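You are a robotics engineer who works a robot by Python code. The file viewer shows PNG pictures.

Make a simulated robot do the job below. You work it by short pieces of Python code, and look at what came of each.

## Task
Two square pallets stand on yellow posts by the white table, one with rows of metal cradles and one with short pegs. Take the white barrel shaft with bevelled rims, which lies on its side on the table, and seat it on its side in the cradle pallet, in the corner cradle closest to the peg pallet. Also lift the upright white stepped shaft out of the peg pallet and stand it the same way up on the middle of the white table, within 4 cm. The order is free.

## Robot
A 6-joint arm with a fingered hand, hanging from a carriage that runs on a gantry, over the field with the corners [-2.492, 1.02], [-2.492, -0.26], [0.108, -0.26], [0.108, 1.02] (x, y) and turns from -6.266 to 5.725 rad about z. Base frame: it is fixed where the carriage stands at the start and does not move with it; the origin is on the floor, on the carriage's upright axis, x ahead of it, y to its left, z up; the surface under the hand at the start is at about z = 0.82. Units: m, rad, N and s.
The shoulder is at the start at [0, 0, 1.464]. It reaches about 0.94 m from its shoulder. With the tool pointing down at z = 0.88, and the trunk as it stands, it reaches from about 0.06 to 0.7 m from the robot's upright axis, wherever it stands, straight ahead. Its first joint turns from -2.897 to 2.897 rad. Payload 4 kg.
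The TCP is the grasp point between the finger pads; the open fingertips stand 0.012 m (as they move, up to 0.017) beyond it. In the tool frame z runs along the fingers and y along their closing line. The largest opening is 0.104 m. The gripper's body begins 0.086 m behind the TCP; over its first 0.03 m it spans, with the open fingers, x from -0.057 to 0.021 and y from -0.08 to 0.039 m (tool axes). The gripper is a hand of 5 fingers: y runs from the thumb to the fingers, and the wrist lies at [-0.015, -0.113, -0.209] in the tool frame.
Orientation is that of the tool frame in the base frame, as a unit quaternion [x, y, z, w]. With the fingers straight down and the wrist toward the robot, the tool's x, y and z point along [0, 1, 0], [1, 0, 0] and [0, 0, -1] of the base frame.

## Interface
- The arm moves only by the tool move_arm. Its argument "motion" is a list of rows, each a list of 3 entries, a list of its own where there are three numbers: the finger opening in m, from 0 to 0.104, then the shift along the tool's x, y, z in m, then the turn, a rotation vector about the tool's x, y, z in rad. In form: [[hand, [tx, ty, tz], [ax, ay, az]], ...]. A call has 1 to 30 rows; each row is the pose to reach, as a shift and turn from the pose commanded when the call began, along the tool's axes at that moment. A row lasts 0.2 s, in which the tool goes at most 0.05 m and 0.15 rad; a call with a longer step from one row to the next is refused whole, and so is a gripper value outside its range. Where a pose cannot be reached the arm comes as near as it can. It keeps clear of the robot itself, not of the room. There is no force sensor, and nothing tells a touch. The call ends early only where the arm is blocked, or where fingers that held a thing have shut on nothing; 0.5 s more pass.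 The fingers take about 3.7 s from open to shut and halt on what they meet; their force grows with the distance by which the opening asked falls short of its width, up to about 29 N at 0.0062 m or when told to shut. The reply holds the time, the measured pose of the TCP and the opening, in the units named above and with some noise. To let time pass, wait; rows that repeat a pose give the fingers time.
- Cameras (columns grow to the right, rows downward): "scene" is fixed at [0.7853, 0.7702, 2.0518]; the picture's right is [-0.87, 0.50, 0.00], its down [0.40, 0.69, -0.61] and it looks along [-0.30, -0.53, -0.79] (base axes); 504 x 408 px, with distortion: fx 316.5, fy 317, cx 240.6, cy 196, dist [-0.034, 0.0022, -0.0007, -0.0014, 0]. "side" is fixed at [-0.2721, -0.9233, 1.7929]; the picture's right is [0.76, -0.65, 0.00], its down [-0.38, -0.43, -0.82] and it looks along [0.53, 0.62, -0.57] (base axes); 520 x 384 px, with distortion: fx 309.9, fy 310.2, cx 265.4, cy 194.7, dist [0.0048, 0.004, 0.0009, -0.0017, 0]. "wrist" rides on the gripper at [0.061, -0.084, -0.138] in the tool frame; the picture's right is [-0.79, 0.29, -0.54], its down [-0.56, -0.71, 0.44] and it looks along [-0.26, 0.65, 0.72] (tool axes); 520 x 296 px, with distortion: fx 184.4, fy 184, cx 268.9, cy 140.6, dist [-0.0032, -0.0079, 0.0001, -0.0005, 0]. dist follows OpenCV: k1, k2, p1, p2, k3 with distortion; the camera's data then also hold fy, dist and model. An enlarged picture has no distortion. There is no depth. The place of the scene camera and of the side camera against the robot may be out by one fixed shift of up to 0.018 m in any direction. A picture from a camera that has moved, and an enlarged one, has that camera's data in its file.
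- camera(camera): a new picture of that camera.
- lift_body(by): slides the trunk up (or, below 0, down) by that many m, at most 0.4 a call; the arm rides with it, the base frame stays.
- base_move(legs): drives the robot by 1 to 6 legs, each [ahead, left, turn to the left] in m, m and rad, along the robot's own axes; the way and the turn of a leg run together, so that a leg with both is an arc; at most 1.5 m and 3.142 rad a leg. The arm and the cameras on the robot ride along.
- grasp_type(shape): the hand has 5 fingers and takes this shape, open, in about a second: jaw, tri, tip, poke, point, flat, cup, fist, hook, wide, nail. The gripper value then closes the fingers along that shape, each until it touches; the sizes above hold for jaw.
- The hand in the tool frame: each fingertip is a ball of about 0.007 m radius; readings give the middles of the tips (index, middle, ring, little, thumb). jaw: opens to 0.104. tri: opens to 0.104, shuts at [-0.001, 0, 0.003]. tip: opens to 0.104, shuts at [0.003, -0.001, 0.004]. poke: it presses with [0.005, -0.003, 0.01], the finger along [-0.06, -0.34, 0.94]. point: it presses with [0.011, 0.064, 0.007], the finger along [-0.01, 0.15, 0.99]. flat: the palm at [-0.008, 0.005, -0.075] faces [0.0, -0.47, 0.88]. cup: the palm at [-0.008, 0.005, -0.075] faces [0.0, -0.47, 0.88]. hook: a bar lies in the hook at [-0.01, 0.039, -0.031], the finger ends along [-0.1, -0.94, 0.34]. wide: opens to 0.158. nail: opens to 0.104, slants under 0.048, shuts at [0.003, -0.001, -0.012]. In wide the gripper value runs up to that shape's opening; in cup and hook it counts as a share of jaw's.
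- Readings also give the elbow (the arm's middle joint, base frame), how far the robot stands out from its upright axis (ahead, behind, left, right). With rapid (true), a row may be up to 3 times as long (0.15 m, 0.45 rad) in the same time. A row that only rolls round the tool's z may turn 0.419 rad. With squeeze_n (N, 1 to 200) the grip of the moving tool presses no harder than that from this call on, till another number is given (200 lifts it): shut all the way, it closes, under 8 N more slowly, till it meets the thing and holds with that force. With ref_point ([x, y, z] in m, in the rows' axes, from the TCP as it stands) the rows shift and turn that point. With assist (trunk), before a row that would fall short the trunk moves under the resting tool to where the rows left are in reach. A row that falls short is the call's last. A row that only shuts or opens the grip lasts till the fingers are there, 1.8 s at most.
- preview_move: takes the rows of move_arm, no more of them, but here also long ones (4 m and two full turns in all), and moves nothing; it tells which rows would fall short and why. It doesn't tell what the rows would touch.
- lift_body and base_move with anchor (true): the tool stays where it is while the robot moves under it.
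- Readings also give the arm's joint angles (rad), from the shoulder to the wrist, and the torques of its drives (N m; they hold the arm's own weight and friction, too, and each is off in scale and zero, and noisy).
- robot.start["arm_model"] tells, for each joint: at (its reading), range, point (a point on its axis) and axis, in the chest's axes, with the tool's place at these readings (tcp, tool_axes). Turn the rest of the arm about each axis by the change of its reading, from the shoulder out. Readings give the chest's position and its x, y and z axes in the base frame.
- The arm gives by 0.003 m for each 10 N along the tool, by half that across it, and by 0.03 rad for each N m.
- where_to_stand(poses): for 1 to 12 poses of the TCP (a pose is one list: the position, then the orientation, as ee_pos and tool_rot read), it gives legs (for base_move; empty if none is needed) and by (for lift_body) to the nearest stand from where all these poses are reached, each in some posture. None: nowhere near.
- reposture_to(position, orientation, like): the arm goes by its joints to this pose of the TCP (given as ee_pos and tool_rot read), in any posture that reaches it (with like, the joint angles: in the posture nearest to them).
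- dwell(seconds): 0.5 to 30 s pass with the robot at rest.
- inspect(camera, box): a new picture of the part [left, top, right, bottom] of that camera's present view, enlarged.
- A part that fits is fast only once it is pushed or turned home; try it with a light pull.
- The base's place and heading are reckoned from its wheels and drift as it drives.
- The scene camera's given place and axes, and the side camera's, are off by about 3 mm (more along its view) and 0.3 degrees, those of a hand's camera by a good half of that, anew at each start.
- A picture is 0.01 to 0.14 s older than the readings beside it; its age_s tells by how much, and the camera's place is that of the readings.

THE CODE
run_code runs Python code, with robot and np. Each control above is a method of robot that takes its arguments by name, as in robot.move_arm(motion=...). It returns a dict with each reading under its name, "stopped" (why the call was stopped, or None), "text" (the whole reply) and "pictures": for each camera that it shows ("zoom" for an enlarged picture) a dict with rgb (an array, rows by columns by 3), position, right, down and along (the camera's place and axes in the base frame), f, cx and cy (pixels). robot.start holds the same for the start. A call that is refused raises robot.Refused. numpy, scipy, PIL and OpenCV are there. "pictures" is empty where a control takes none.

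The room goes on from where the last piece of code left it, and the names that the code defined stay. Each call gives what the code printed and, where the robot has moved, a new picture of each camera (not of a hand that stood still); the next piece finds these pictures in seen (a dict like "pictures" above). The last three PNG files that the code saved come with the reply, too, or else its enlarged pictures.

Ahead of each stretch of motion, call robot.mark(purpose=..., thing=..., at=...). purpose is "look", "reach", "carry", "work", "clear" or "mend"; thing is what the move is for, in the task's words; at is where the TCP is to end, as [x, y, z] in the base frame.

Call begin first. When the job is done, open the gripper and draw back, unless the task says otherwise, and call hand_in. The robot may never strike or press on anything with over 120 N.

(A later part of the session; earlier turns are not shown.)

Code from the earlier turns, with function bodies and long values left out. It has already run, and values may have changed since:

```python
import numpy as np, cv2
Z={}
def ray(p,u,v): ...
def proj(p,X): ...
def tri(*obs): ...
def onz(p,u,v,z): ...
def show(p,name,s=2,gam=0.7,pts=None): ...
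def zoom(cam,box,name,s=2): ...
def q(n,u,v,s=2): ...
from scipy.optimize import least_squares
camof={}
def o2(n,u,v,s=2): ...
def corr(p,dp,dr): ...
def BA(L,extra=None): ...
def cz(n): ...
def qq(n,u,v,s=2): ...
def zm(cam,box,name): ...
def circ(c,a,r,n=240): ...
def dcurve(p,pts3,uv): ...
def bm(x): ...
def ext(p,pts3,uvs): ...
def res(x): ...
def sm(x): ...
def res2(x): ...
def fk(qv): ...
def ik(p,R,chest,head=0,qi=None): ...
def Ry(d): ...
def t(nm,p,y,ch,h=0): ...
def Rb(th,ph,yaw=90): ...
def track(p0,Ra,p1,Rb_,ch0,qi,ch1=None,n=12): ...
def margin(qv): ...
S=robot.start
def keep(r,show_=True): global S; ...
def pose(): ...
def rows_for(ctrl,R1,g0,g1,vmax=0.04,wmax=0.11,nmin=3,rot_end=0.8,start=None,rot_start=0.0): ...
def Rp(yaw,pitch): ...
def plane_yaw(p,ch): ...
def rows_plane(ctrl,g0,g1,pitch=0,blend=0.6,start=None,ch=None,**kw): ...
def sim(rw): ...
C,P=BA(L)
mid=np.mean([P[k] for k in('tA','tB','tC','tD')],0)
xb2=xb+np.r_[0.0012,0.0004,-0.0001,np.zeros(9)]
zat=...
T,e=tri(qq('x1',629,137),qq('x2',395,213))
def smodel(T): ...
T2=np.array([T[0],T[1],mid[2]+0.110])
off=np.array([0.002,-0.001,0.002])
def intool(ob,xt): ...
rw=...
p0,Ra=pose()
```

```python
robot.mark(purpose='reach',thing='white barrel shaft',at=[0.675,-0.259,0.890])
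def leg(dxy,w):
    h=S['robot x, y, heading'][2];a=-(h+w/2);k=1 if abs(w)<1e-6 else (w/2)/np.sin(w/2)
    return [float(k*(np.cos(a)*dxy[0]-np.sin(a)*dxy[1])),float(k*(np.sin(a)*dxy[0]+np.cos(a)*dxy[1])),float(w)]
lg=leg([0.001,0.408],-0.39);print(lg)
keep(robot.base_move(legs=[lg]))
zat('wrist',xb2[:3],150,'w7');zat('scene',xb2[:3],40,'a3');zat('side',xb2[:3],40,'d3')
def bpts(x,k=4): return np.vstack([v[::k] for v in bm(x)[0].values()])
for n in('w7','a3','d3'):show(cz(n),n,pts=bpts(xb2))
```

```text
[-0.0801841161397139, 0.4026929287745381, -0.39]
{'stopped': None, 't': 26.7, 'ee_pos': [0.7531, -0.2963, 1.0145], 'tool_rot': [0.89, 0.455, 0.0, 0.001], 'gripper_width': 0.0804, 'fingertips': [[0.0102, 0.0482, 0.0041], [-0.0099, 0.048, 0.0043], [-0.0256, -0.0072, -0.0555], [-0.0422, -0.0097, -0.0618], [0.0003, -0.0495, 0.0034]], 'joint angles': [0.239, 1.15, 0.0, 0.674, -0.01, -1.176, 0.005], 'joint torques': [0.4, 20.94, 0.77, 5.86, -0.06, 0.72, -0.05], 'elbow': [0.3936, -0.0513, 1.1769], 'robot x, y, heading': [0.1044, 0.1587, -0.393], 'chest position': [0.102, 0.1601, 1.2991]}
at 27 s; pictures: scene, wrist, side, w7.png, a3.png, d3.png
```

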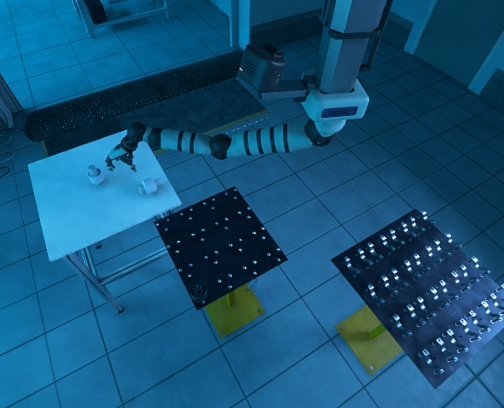

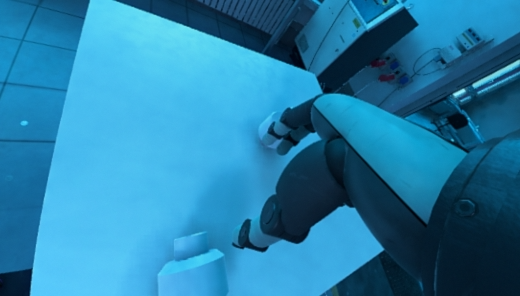

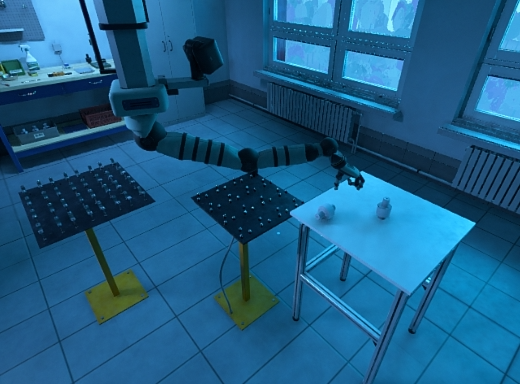

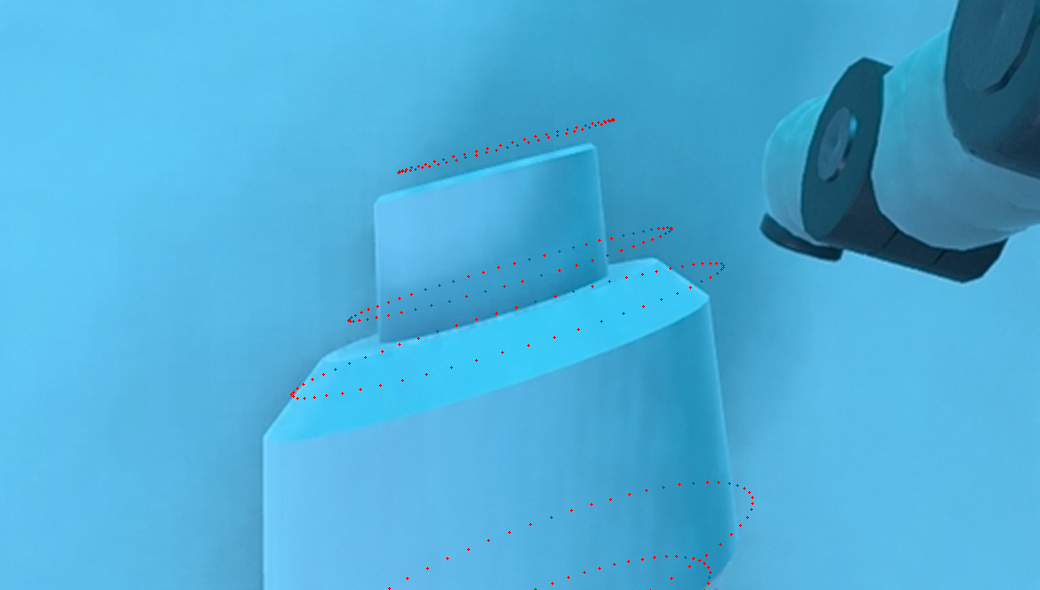

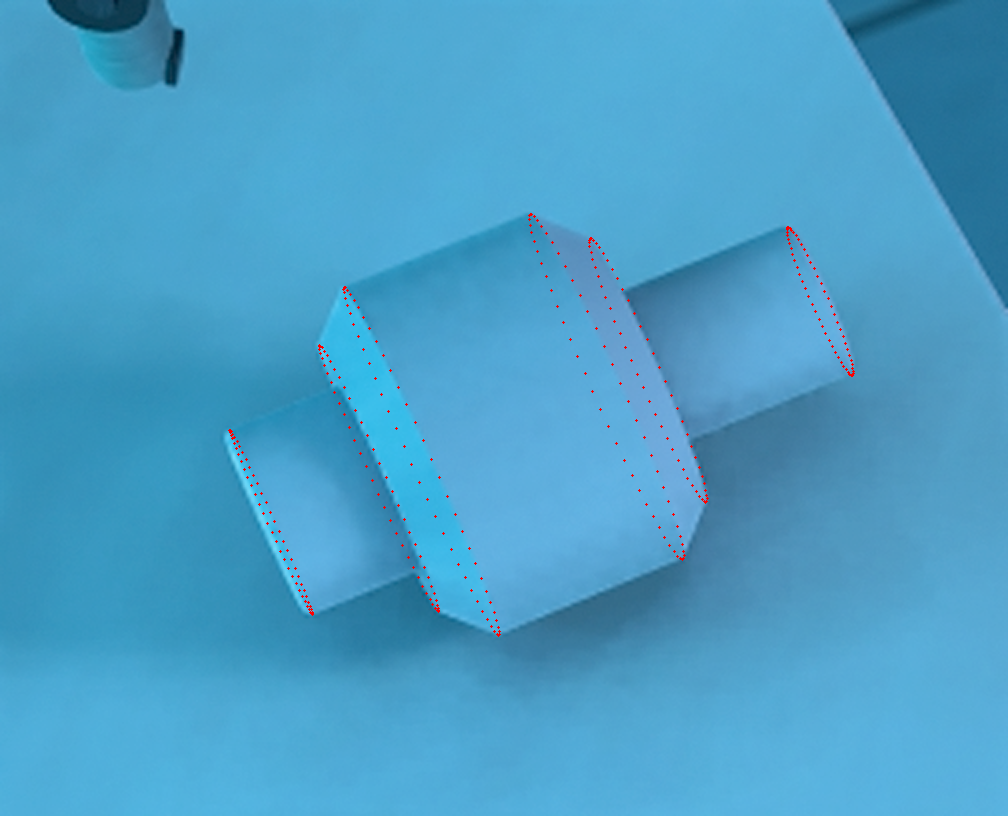

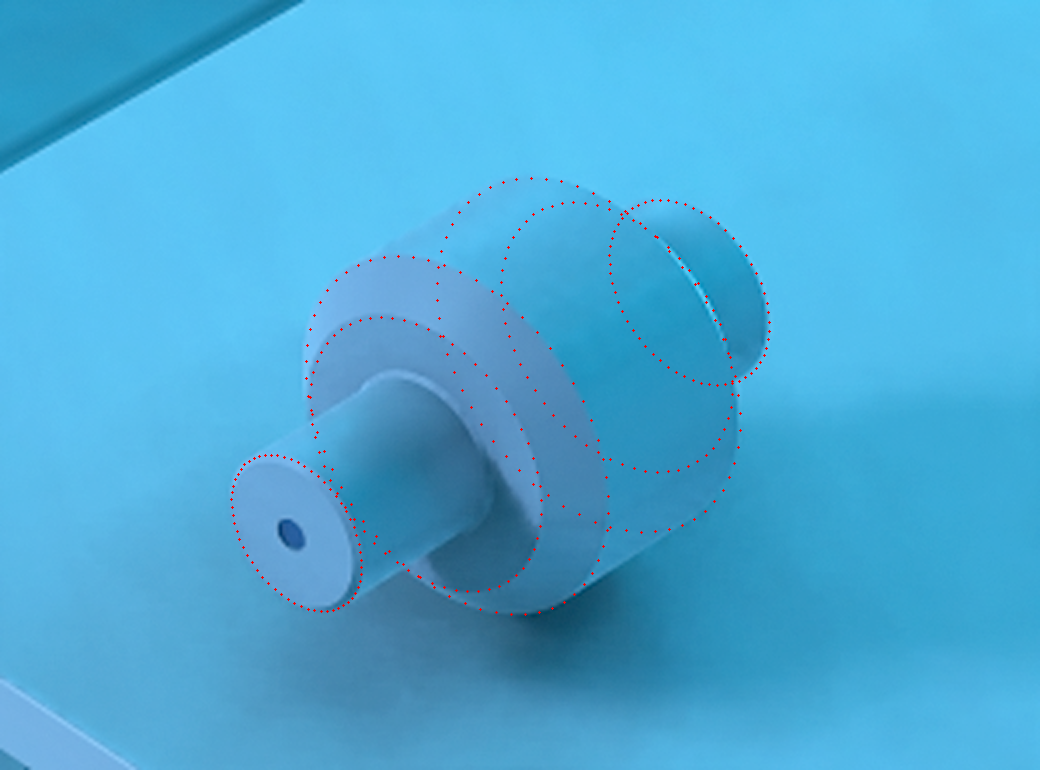

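```python
def axes(p): return np.array([p['right'],p['down'],p['along']])
A0=axes(Z['m']);wl=(A0@C['wrist'][0],A0@C['wrist'][1])
def cz(n):
    p=Z[n]
    if camof[n]=='wrist': return corr(p,axes(p).T@wl[0],axes(p).T@wl[1])
    return corr(p,*C[camof[n]])
zm('wrist',[10,0,330,296],'w8')
def seg(a,b,n=50): return np.linspace(P[a],P[b],n)
show(cz('w8'),'w8',pts=np.vstack([seg('tA','tB'),seg('tB','tC'),seg('tC','tD'),seg('tD','tA')]))
def resw(d):
    x=xb2.copy();x[:4]+=d;m,c,a=bm(x);W=cz('w7');r=[[d[2]/0.001]]
    for k,uv in dict(cp=[(264,437),(709,297),(500,385)],bp=[(325,355),(656,259)],e2=[(375,205),(597,149)]).items():
        r+=[dcurve(W,m[k],uv),ext(W,m[k],uv[:2])]
    return np.concatenate(r)
s=least_squares(resw,np.zeros(4),x_scale=0.001);print(s.x,s.cost,xb2[:4]+s.x)
```

```text
[-0.0036  0.0033  0.0006  0.0037] 2.2225325474728157 [ 0.6744 -0.2546  0.891   0.0002]
at 27 s; pictures: w8.png
```

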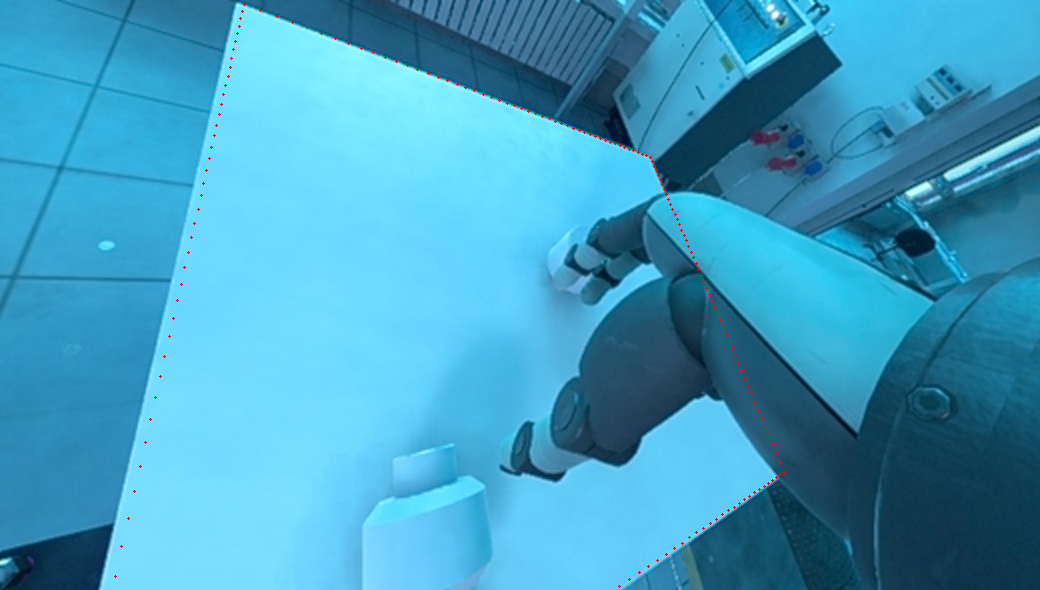

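```python
G2=np.array([0.6714,-0.2554,0.890]);RB=Rb(2,0,-90)
robot.mark(purpose='reach',thing='white barrel shaft',at=G2.tolist())
rw=rows_for([[G2[0],G2[1],0.975],[G2[0],G2[1],0.925],G2],RB,.082,.104,vmax=0.022,wmax=0.12,rot_end=0.68)
r=robot.preview_move(motion=rw);print(len(rw),r['text'].split('\n')[0]);sim(rw)
if r['text'].startswith('every'):
    keep(robot.move_arm(motion=rw))
    zm('wrist',[150,105,350,255],'w7');zat('scene',xb2[:3]+[0,0,.015],50,'a3');zat('side',xb2[:3]+[0,0,.015],50,'d3')
    for n in('a3','d3'):show(cz(n),n,pts=bpts(xb2))
    xo=xb2.copy();xo[:4]+=s.x;show(cz('w7'),'w7',pts=bpts(xo))
```

```text
19 every row is in reach
[ 0.7521 -0.2958  1.014 ] [ 0.2356  1.1383  0.      0.6934  0.0124 -1.1839 -0.0063] 0.0 [ 0.3909 -0.0497  1.1756]
[ 0.7492 -0.2944  1.0126] [ 0.2246  1.1181  0.      0.7315  0.0762 -1.2009 -0.034 ] 0.0 [ 0.3911 -0.045   1.1684]
[ 0.7445 -0.292   1.0102] [ 0.205   1.0922  0.      0.7793  0.1924 -1.2195 -0.0903] 0.0 [ 0.3922 -0.0373  1.1593]
[ 0.738  -0.2887  1.007 ] [ 0.1772  1.0692  0.      0.8203  0.3599 -1.2288 -0.176 ] 0.0 [ 0.3948 -0.0274  1.1513]
[ 0.7301 -0.2848  1.0028] [ 0.1449  1.0546  0.      0.8442  0.5555 -1.2215 -0.2721] 0.0 [ 0.3988 -0.0167  1.1462]
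[ 0.7209 -0.2802  0.9977] [ 0.1126  1.0476  0.      0.8518  0.748  -1.1983 -0.3525] 0.0 [ 0.4034 -0.0066  1.1438]
[ 0.7109 -0.2752  0.9918] [ 0.0829  1.0451  0.      0.8475  0.92   -1.1638 -0.4033] 0.0 [0.4079 0.0027 1.1429]
[ 0.7003 -0.2699  0.9849] [ 0.0564  1.0451  0.      0.8335  1.0656 -1.1227 -0.4209] 0.0 [0.4119 0.0108 1.1429]
[ 0.6897 -0.2646  0.9769] [ 0.0333  1.0472  0.      0.8089  1.1834 -1.0791 -0.4056] 0.0 [0.4156 0.0179 1.1437]
[ 0.6798 -0.2596  0.9676] [ 0.0138  1.0525  0.      0.769   1.2708 -1.0365 -0.3563] 0.0 [0.419  0.0237 1.1455]
[ 0.6725 -0.2559  0.956 ] [-0.0015  1.0656  0.      0.6991  1.3157 -0.9963 -0.2607] 0.0 [0.4229 0.0278 1.15  ]
[ 0.6714 -0.2554  0.9424] [-0.0086  1.087   0.      0.5989  1.29   -0.9644 -0.1262] 0.0 [0.4268 0.0289 1.1575]
[ 0.6714 -0.2554  0.9297] [-0.0072  1.0703  0.      0.5893  1.2524 -0.9567 -0.0821] 0.0 [0.4243 0.0294 1.1516]
[ 0.6714 -0.2554  0.9183] [-0.0057  1.0566  0.      0.5777  1.2175 -0.9485 -0.0411] 0.0 [0.4222 0.0297 1.1469]
[ 0.6714 -0.2554  0.9085] [-0.0043  1.0461  0.      0.5654  1.1867 -0.9404 -0.0047] 0.0 [0.4206 0.0298 1.1433]
[ 0.6714 -0.2554  0.9006] [-0.0031  1.0385  0.      0.5537  1.1612 -0.9329  0.0255] 0.0 [0.4193 0.0299 1.1407]
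[ 0.6714 -0.2554  0.8947] [-0.0021  1.0335  0.      0.5439  1.1421 -0.9269  0.0481] 0.0 [0.4184 0.0299 1.139 ]
[ 0.6714 -0.2554  0.8912] [-0.0015  1.0307  0.      0.5374  1.1302 -0.923   0.0621] 0.0 [0.4179 0.0299 1.138 ]
[ 0.6714 -0.2554  0.89  ] [-0.0013  1.0298  0.      0.5352  1.1262 -0.9217  0.0668] 0.0 [0.4178 0.0299 1.1377]
{'stopped': None, 't': 31.0, 'ee_pos': [0.6725, -0.2546, 0.8899], 'tool_rot': [1.0, 0.0, 0.018, 0.001], 'gripper_width': 0.0959, 'fingertips': [[0.0114, 0.0534, 0.0041], [-0.0098, 0.0591, 0.0044], [-0.0256, -0.0072, -0.0555], [-0.0422, -0.0097, -0.0618], [0.0002, -0.0587, 0.0011]], 'joint angles': [-0.002, 1.035, 0.0, 0.525, 1.122, -0.918, 0.075], 'joint torques': [-0.36, 19.06, 0.56, 4.51, -0.03, 0.57, -0.07], 'elbow': [0.4174, 0.0277, 1.1354], 'robot x, y, heading': [0.1044, 0.1591, -0.393], 'chest position': [0.102, 0.1605, 1.2991]}
at 32 s; pictures: scene, wrist, side, a3.png, d3.png, w7.png
```

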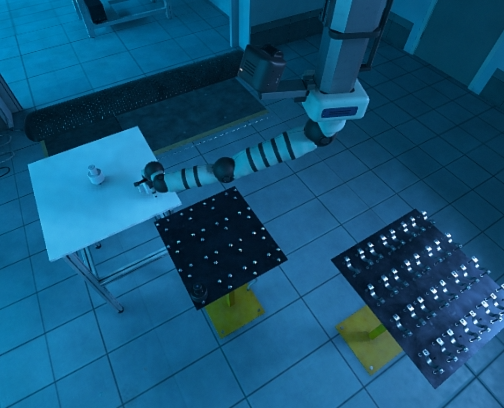

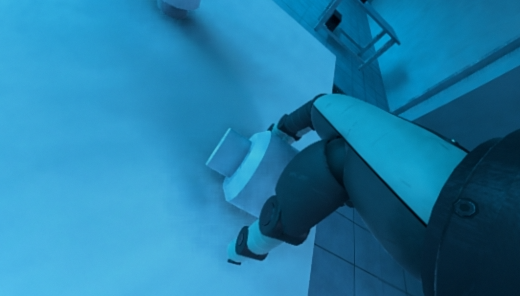

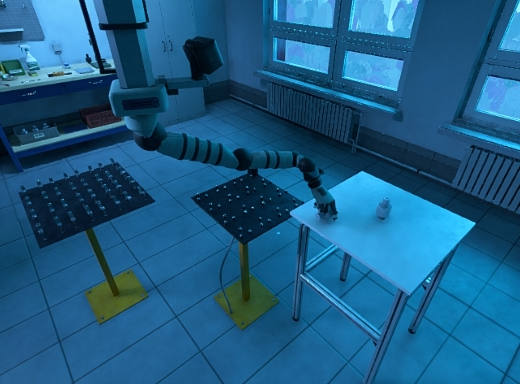

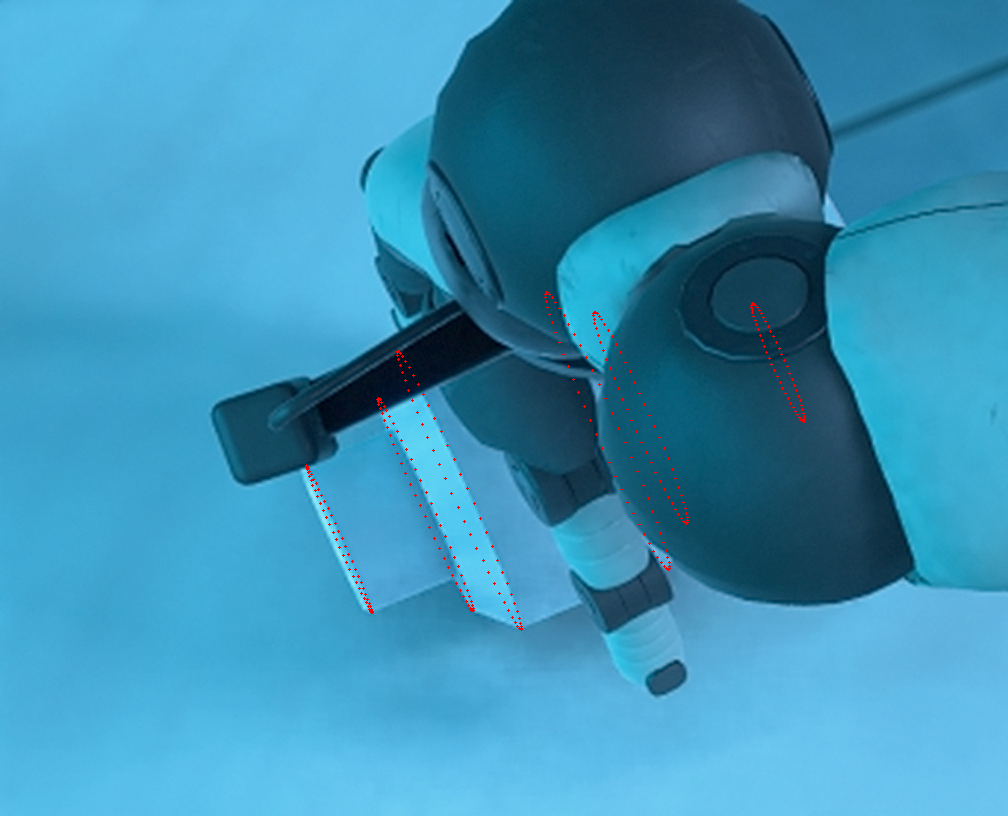

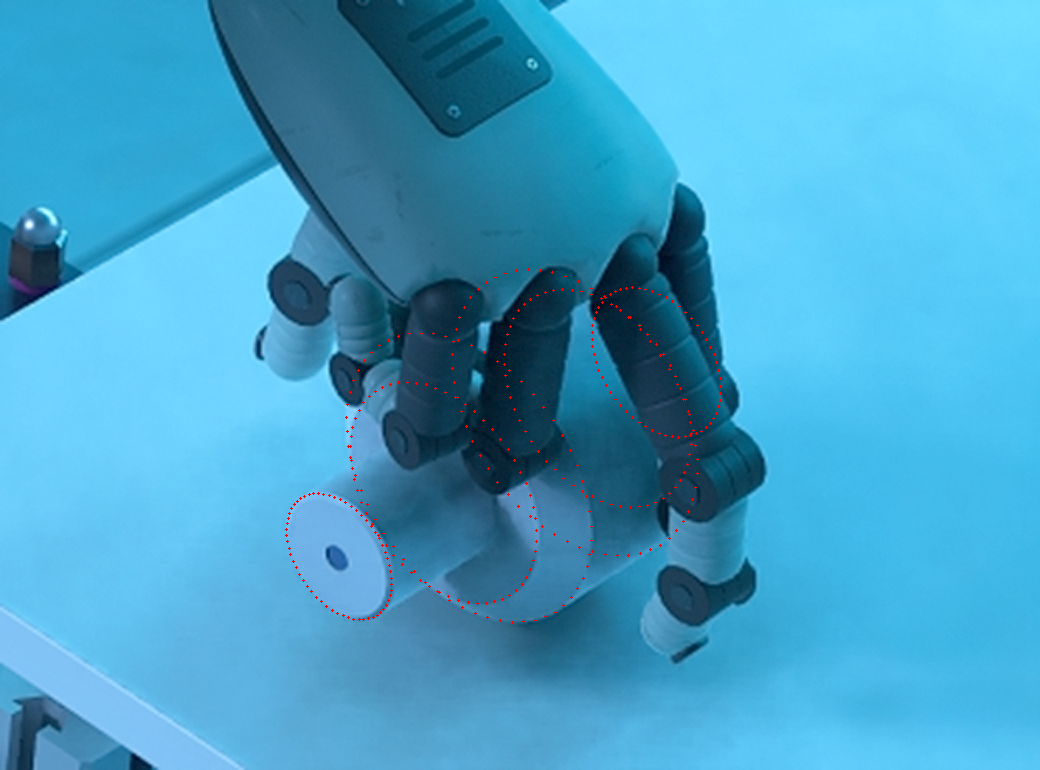

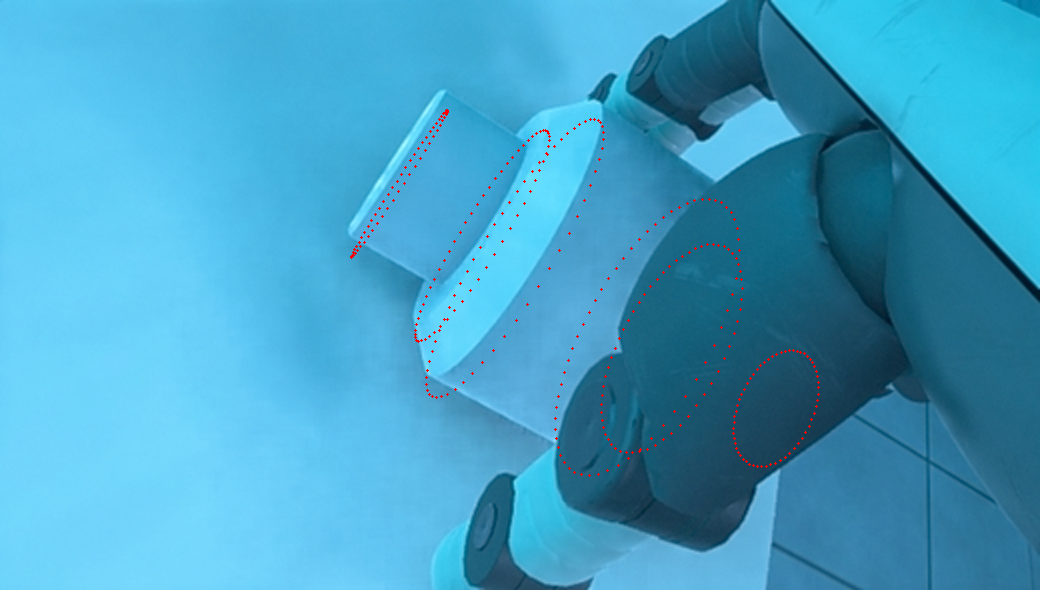

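```python
p0,Ra=pose()
def fitw(n,obs,x0,wz=0.001):
    def resw(d):
        x=x0.copy();x[:4]+=d;m,c,a=bm(x);W=cz(n);r=[[d[2]/wz]]
        for k,uv in obs.items():
            r+=[dcurve(W,m[k],uv),ext(W,m[k],uv[:2])]
        return np.concatenate(r)
    s_=least_squares(resw,np.zeros(4),x_scale=0.001);return x0[:4]+s_.x,s_.cost
f,cst=fitw('w7',dict(cp=[(430,374),(599,102),(540,262)],e2=[(354,238),(448,92)]),xb2)
print(f,cst,'in tool',Ra.inv().apply(f[:3]-p0))
tips=p0+Ra.apply(S['fingertips']);print(tips)
print('thumb',tri(qq('d3',297,350),qq('a3',648,652)),'nail',tri(qq('d3',260,344),qq('a3',667,678)))
print('mid',onz(*qq('d3',671,628),tips[1,2]-0.003))
```

```text
[ 0.6762 -0.2584  0.8918  0.0032] 1.655873812574187 in tool [ 0.0037  0.0038 -0.0017]
[[ 0.684  -0.308   0.8863]
 [ 0.6629 -0.3137  0.8853]
 [ 0.6449 -0.2473  0.9444]
 [ 0.6281 -0.2448  0.9501]
 [ 0.6727 -0.1959  0.8887]]
thumb (array([ 0.674 , -0.1966,  0.8838]), [0.0004226116977128309, 0.0004226116977129713]) nail (array([ 0.6721, -0.1881,  0.8819]), [0.001248616960767821, 0.0012486169607678606])
mid [ 0.6617 -0.3152  0.8823]
at 32 s; pictures: none, as the robot has not moved
```

```python
robot.mark(purpose='reach',thing='white barrel shaft',at=[0.674,-0.258,0.890])
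d=[0.0015,0.0034,0]
keep(robot.move_arm(motion=[[0.09,d,[0,0,0]],[0.0,d,[0,0,0]]],squeeze_n=22))
zm('wrist',[150,105,350,255],'w9');zat('scene',xb2[:3]+[0,0,.015],50,'a3');zat('side',xb2[:3]+[0,0,.015],50,'d3')
for n in('a3','d3'):show(cz(n),n,pts=bpts(xb2))
```

```text
{'stopped': None, 't': 34.3, 'ee_pos': [0.6733, -0.258, 0.888], 'tool_rot': [1.0, 0.0, 0.018, 0.001], 'gripper_width': 0.0651, 'fingertips': [[0.0103, 0.045, 0.0063], [-0.0104, 0.0414, 0.0047], [-0.0262, -0.0067, -0.0615], [-0.0419, -0.0091, -0.0677], [0.0002, -0.0354, 0.0025]], 'joint angles': [0.003, 1.047, 0.0, 0.494, 1.094, -0.909, 0.103], 'joint torques': [0.78, 19.6, 0.88, 5.35, 0.08, 0.94, -0.02], 'elbow': [0.4226, 0.0281, 1.1437], 'robot x, y, heading': [0.1045, 0.1591, -0.393], 'chest position': [0.102, 0.1606, 1.2991]}
at 34 s; pictures: scene, wrist, side, w9.png, a3.png, d3.png
```

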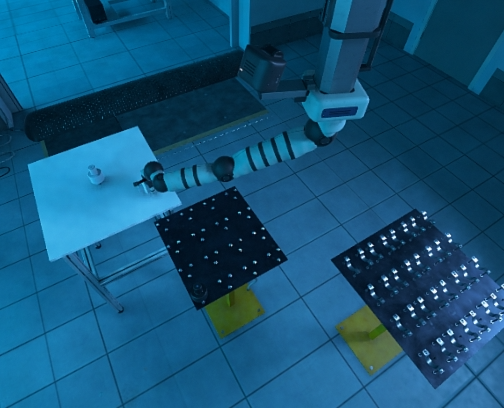

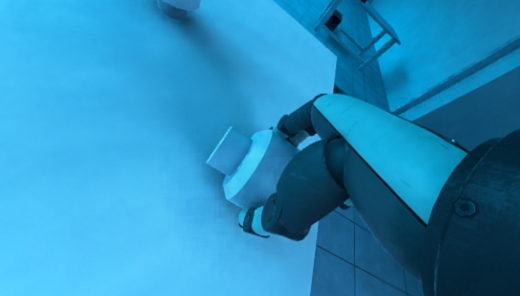

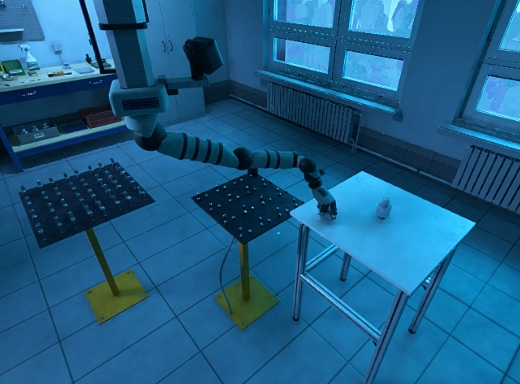

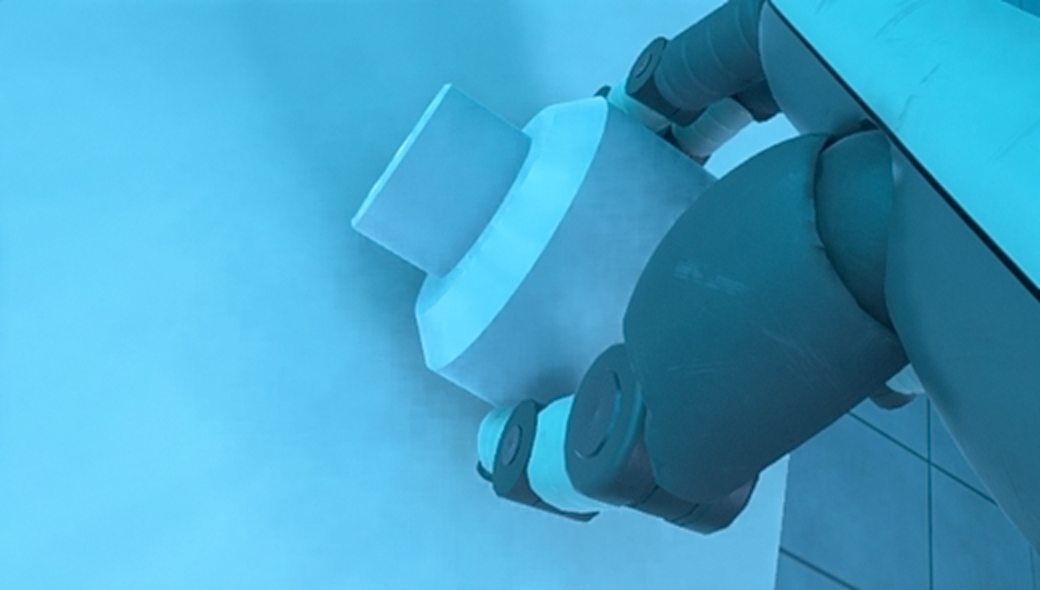

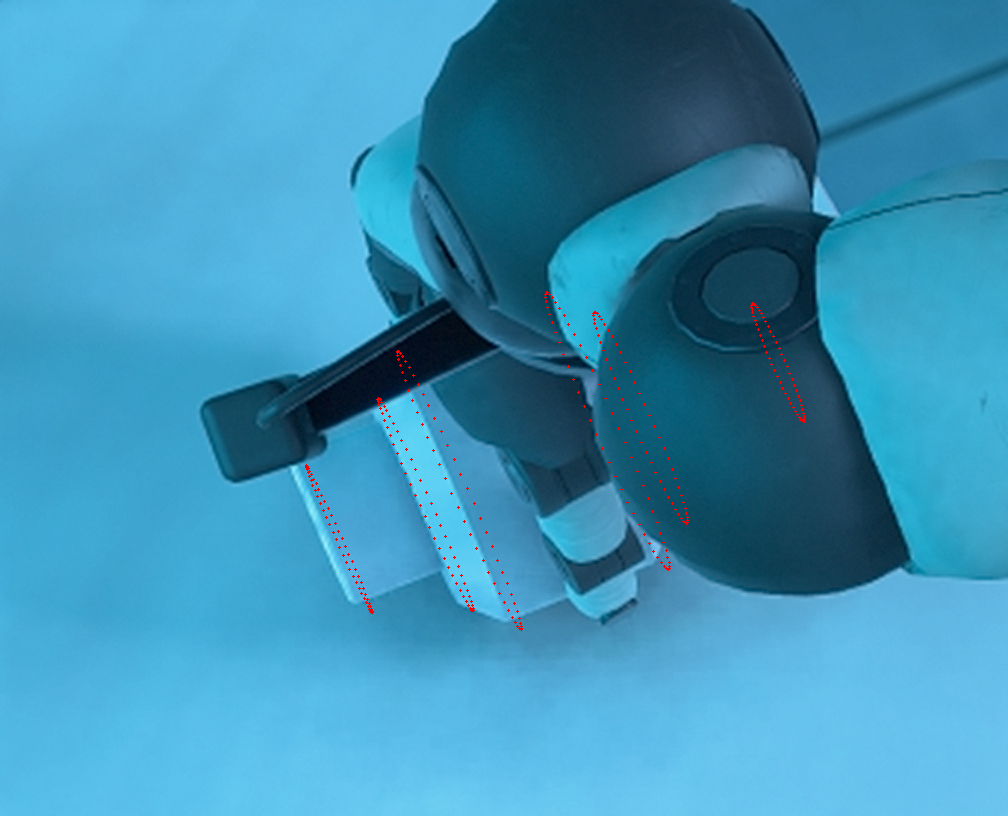

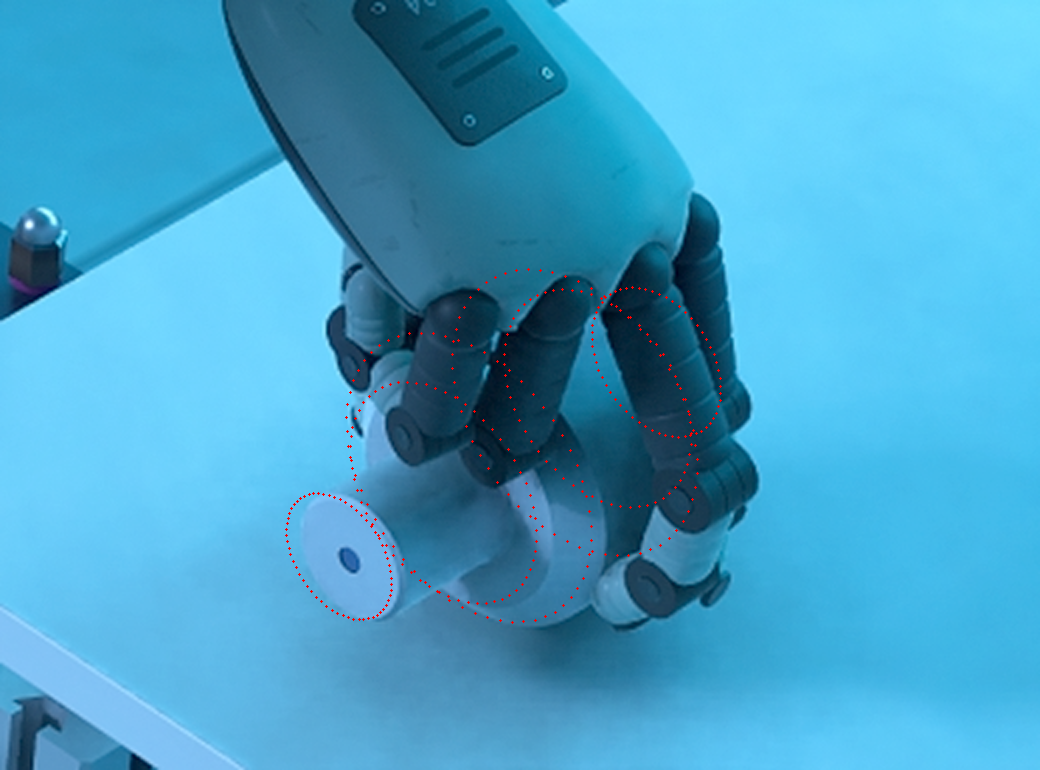

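```python
CR=np.array([0.0744,0.5167,0.861])
robot.mark(purpose='carry',thing='white barrel shaft',at=[0.07,0.52,0.86])
p0,Ra=pose()
rw=rows_for([p0+[0,0,0.07]],None,0,0,vmax=0.018)
r=robot.preview_move(motion=rw);print(len(rw),r['text'].split('\n')[0])
keep(robot.move_arm(motion=rw))
p0,Ra=pose()
zm('wrist',[150,105,350,255],'w10');zat('scene',p0+[0,0,.01],50,'a4');zat('side',p0+[0,0,.01],50,'d4');
```

```text
6 every row is in reach
{'stopped': None, 't': 35.9, 'ee_pos': [0.6734, -0.2567, 0.9601], 'tool_rot': [1.0, 0.0, 0.018, 0.001], 'gripper_width': 0.0648, 'fingertips': [[0.0083, 0.0447, 0.006], [-0.0104, 0.0414, 0.0047], [-0.0276, -0.0037, -0.0656], [-0.043, -0.0072, -0.0711], [0.0002, -0.0354, 0.0025]], 'joint angles': [-0.007, 1.122, 0.0, 0.588, 1.321, -0.969, -0.164], 'joint torques': [0.22, 21.28, 1.24, 5.64, -0.52, 1.02, 0.06], 'elbow': [0.4325, 0.0277, 1.1679], 'robot x, y, heading': [0.1044, 0.1591, -0.393], 'chest position': [0.1019, 0.1606, 1.2991]}
at 36 s; pictures: scene, wrist, side, w10.png, a4.png, d4.png
```

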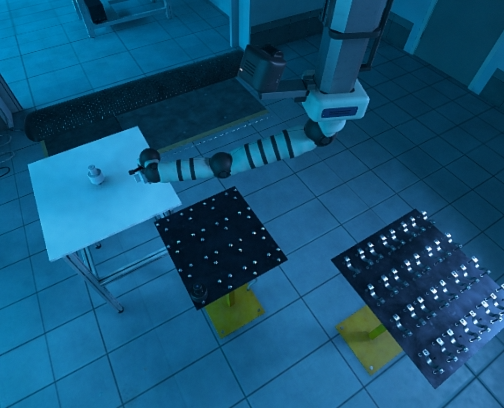

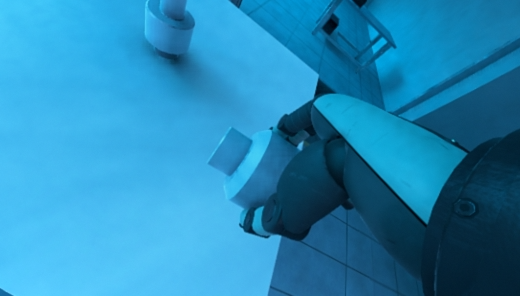

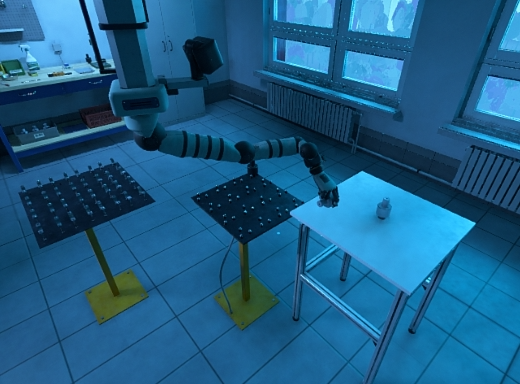

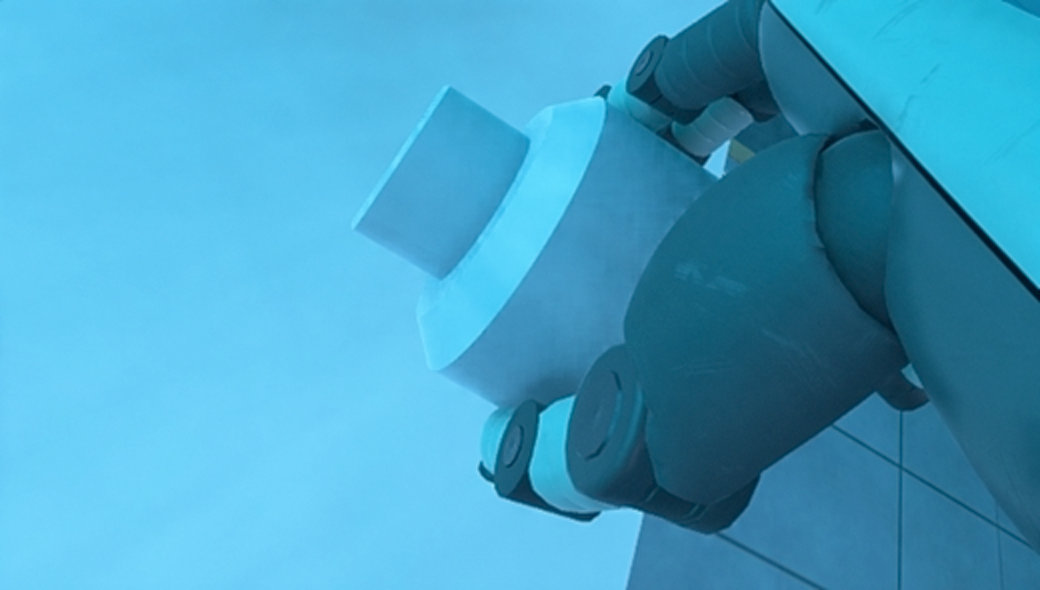

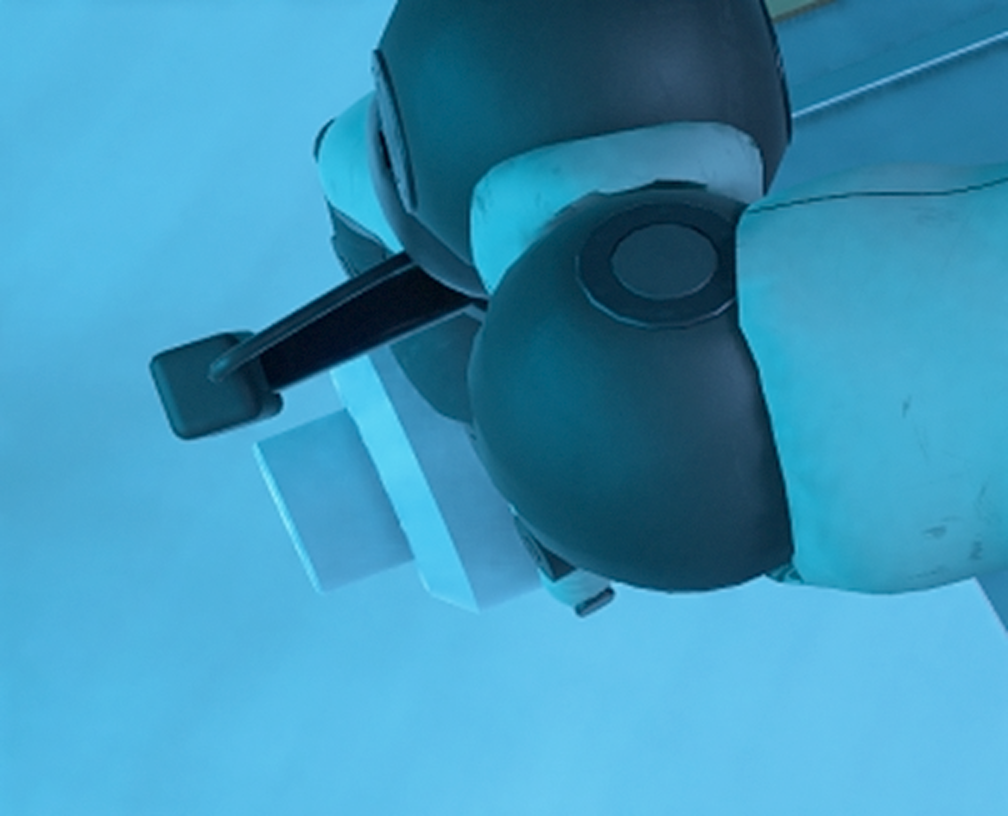

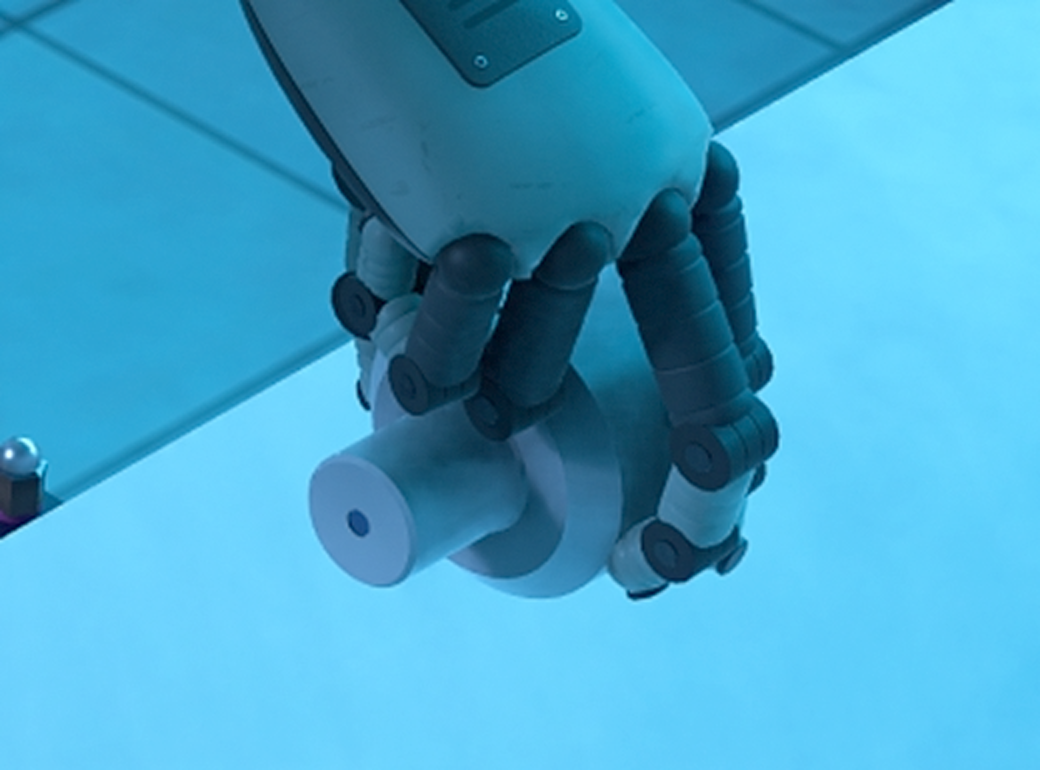

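```python
robot.mark(purpose='carry',thing='white barrel shaft',at=[0.07,0.52,0.86])
lg=leg([-0.604,0.776],0);print(lg)
keep(robot.base_move(legs=[lg]))
p0,Ra=pose()
zm('wrist',[110,100,330,260],'w11');zat('scene',CR+[0,0,.05],64,'a5');zat('side',CR+[0,0,.05],60,'d5');
```

```text
[-0.8551317254582165, 0.48553242128085894, 0.0]
{'stopped': None, 't': 41.6, 'ee_pos': [0.0611, 0.5155, 0.9602], 'tool_rot': [1.0, -0.003, 0.018, 0.001], 'gripper_width': 0.0641, 'fingertips': [[0.01, 0.0433, 0.0061], [-0.0104, 0.0414, 0.0047], [-0.0276, -0.0037, -0.0656], [-0.043, -0.0072, -0.0711], [0.0002, -0.0354, 0.0025]], 'joint angles': [-0.007, 1.122, 0.0, 0.586, 1.319, -0.969, -0.162], 'joint torques': [0.23, 21.06, 0.94, 6.21, -0.45, 1.01, 0.0], 'elbow': [-0.1791, 0.7998, 1.1677], 'robot x, y, heading': [-0.5093, 0.9346, -0.4], 'chest position': [-0.5087, 0.9344, 1.2978]}
at 42 s; pictures: scene, wrist, side, w11.png, a5.png, d5.png
```

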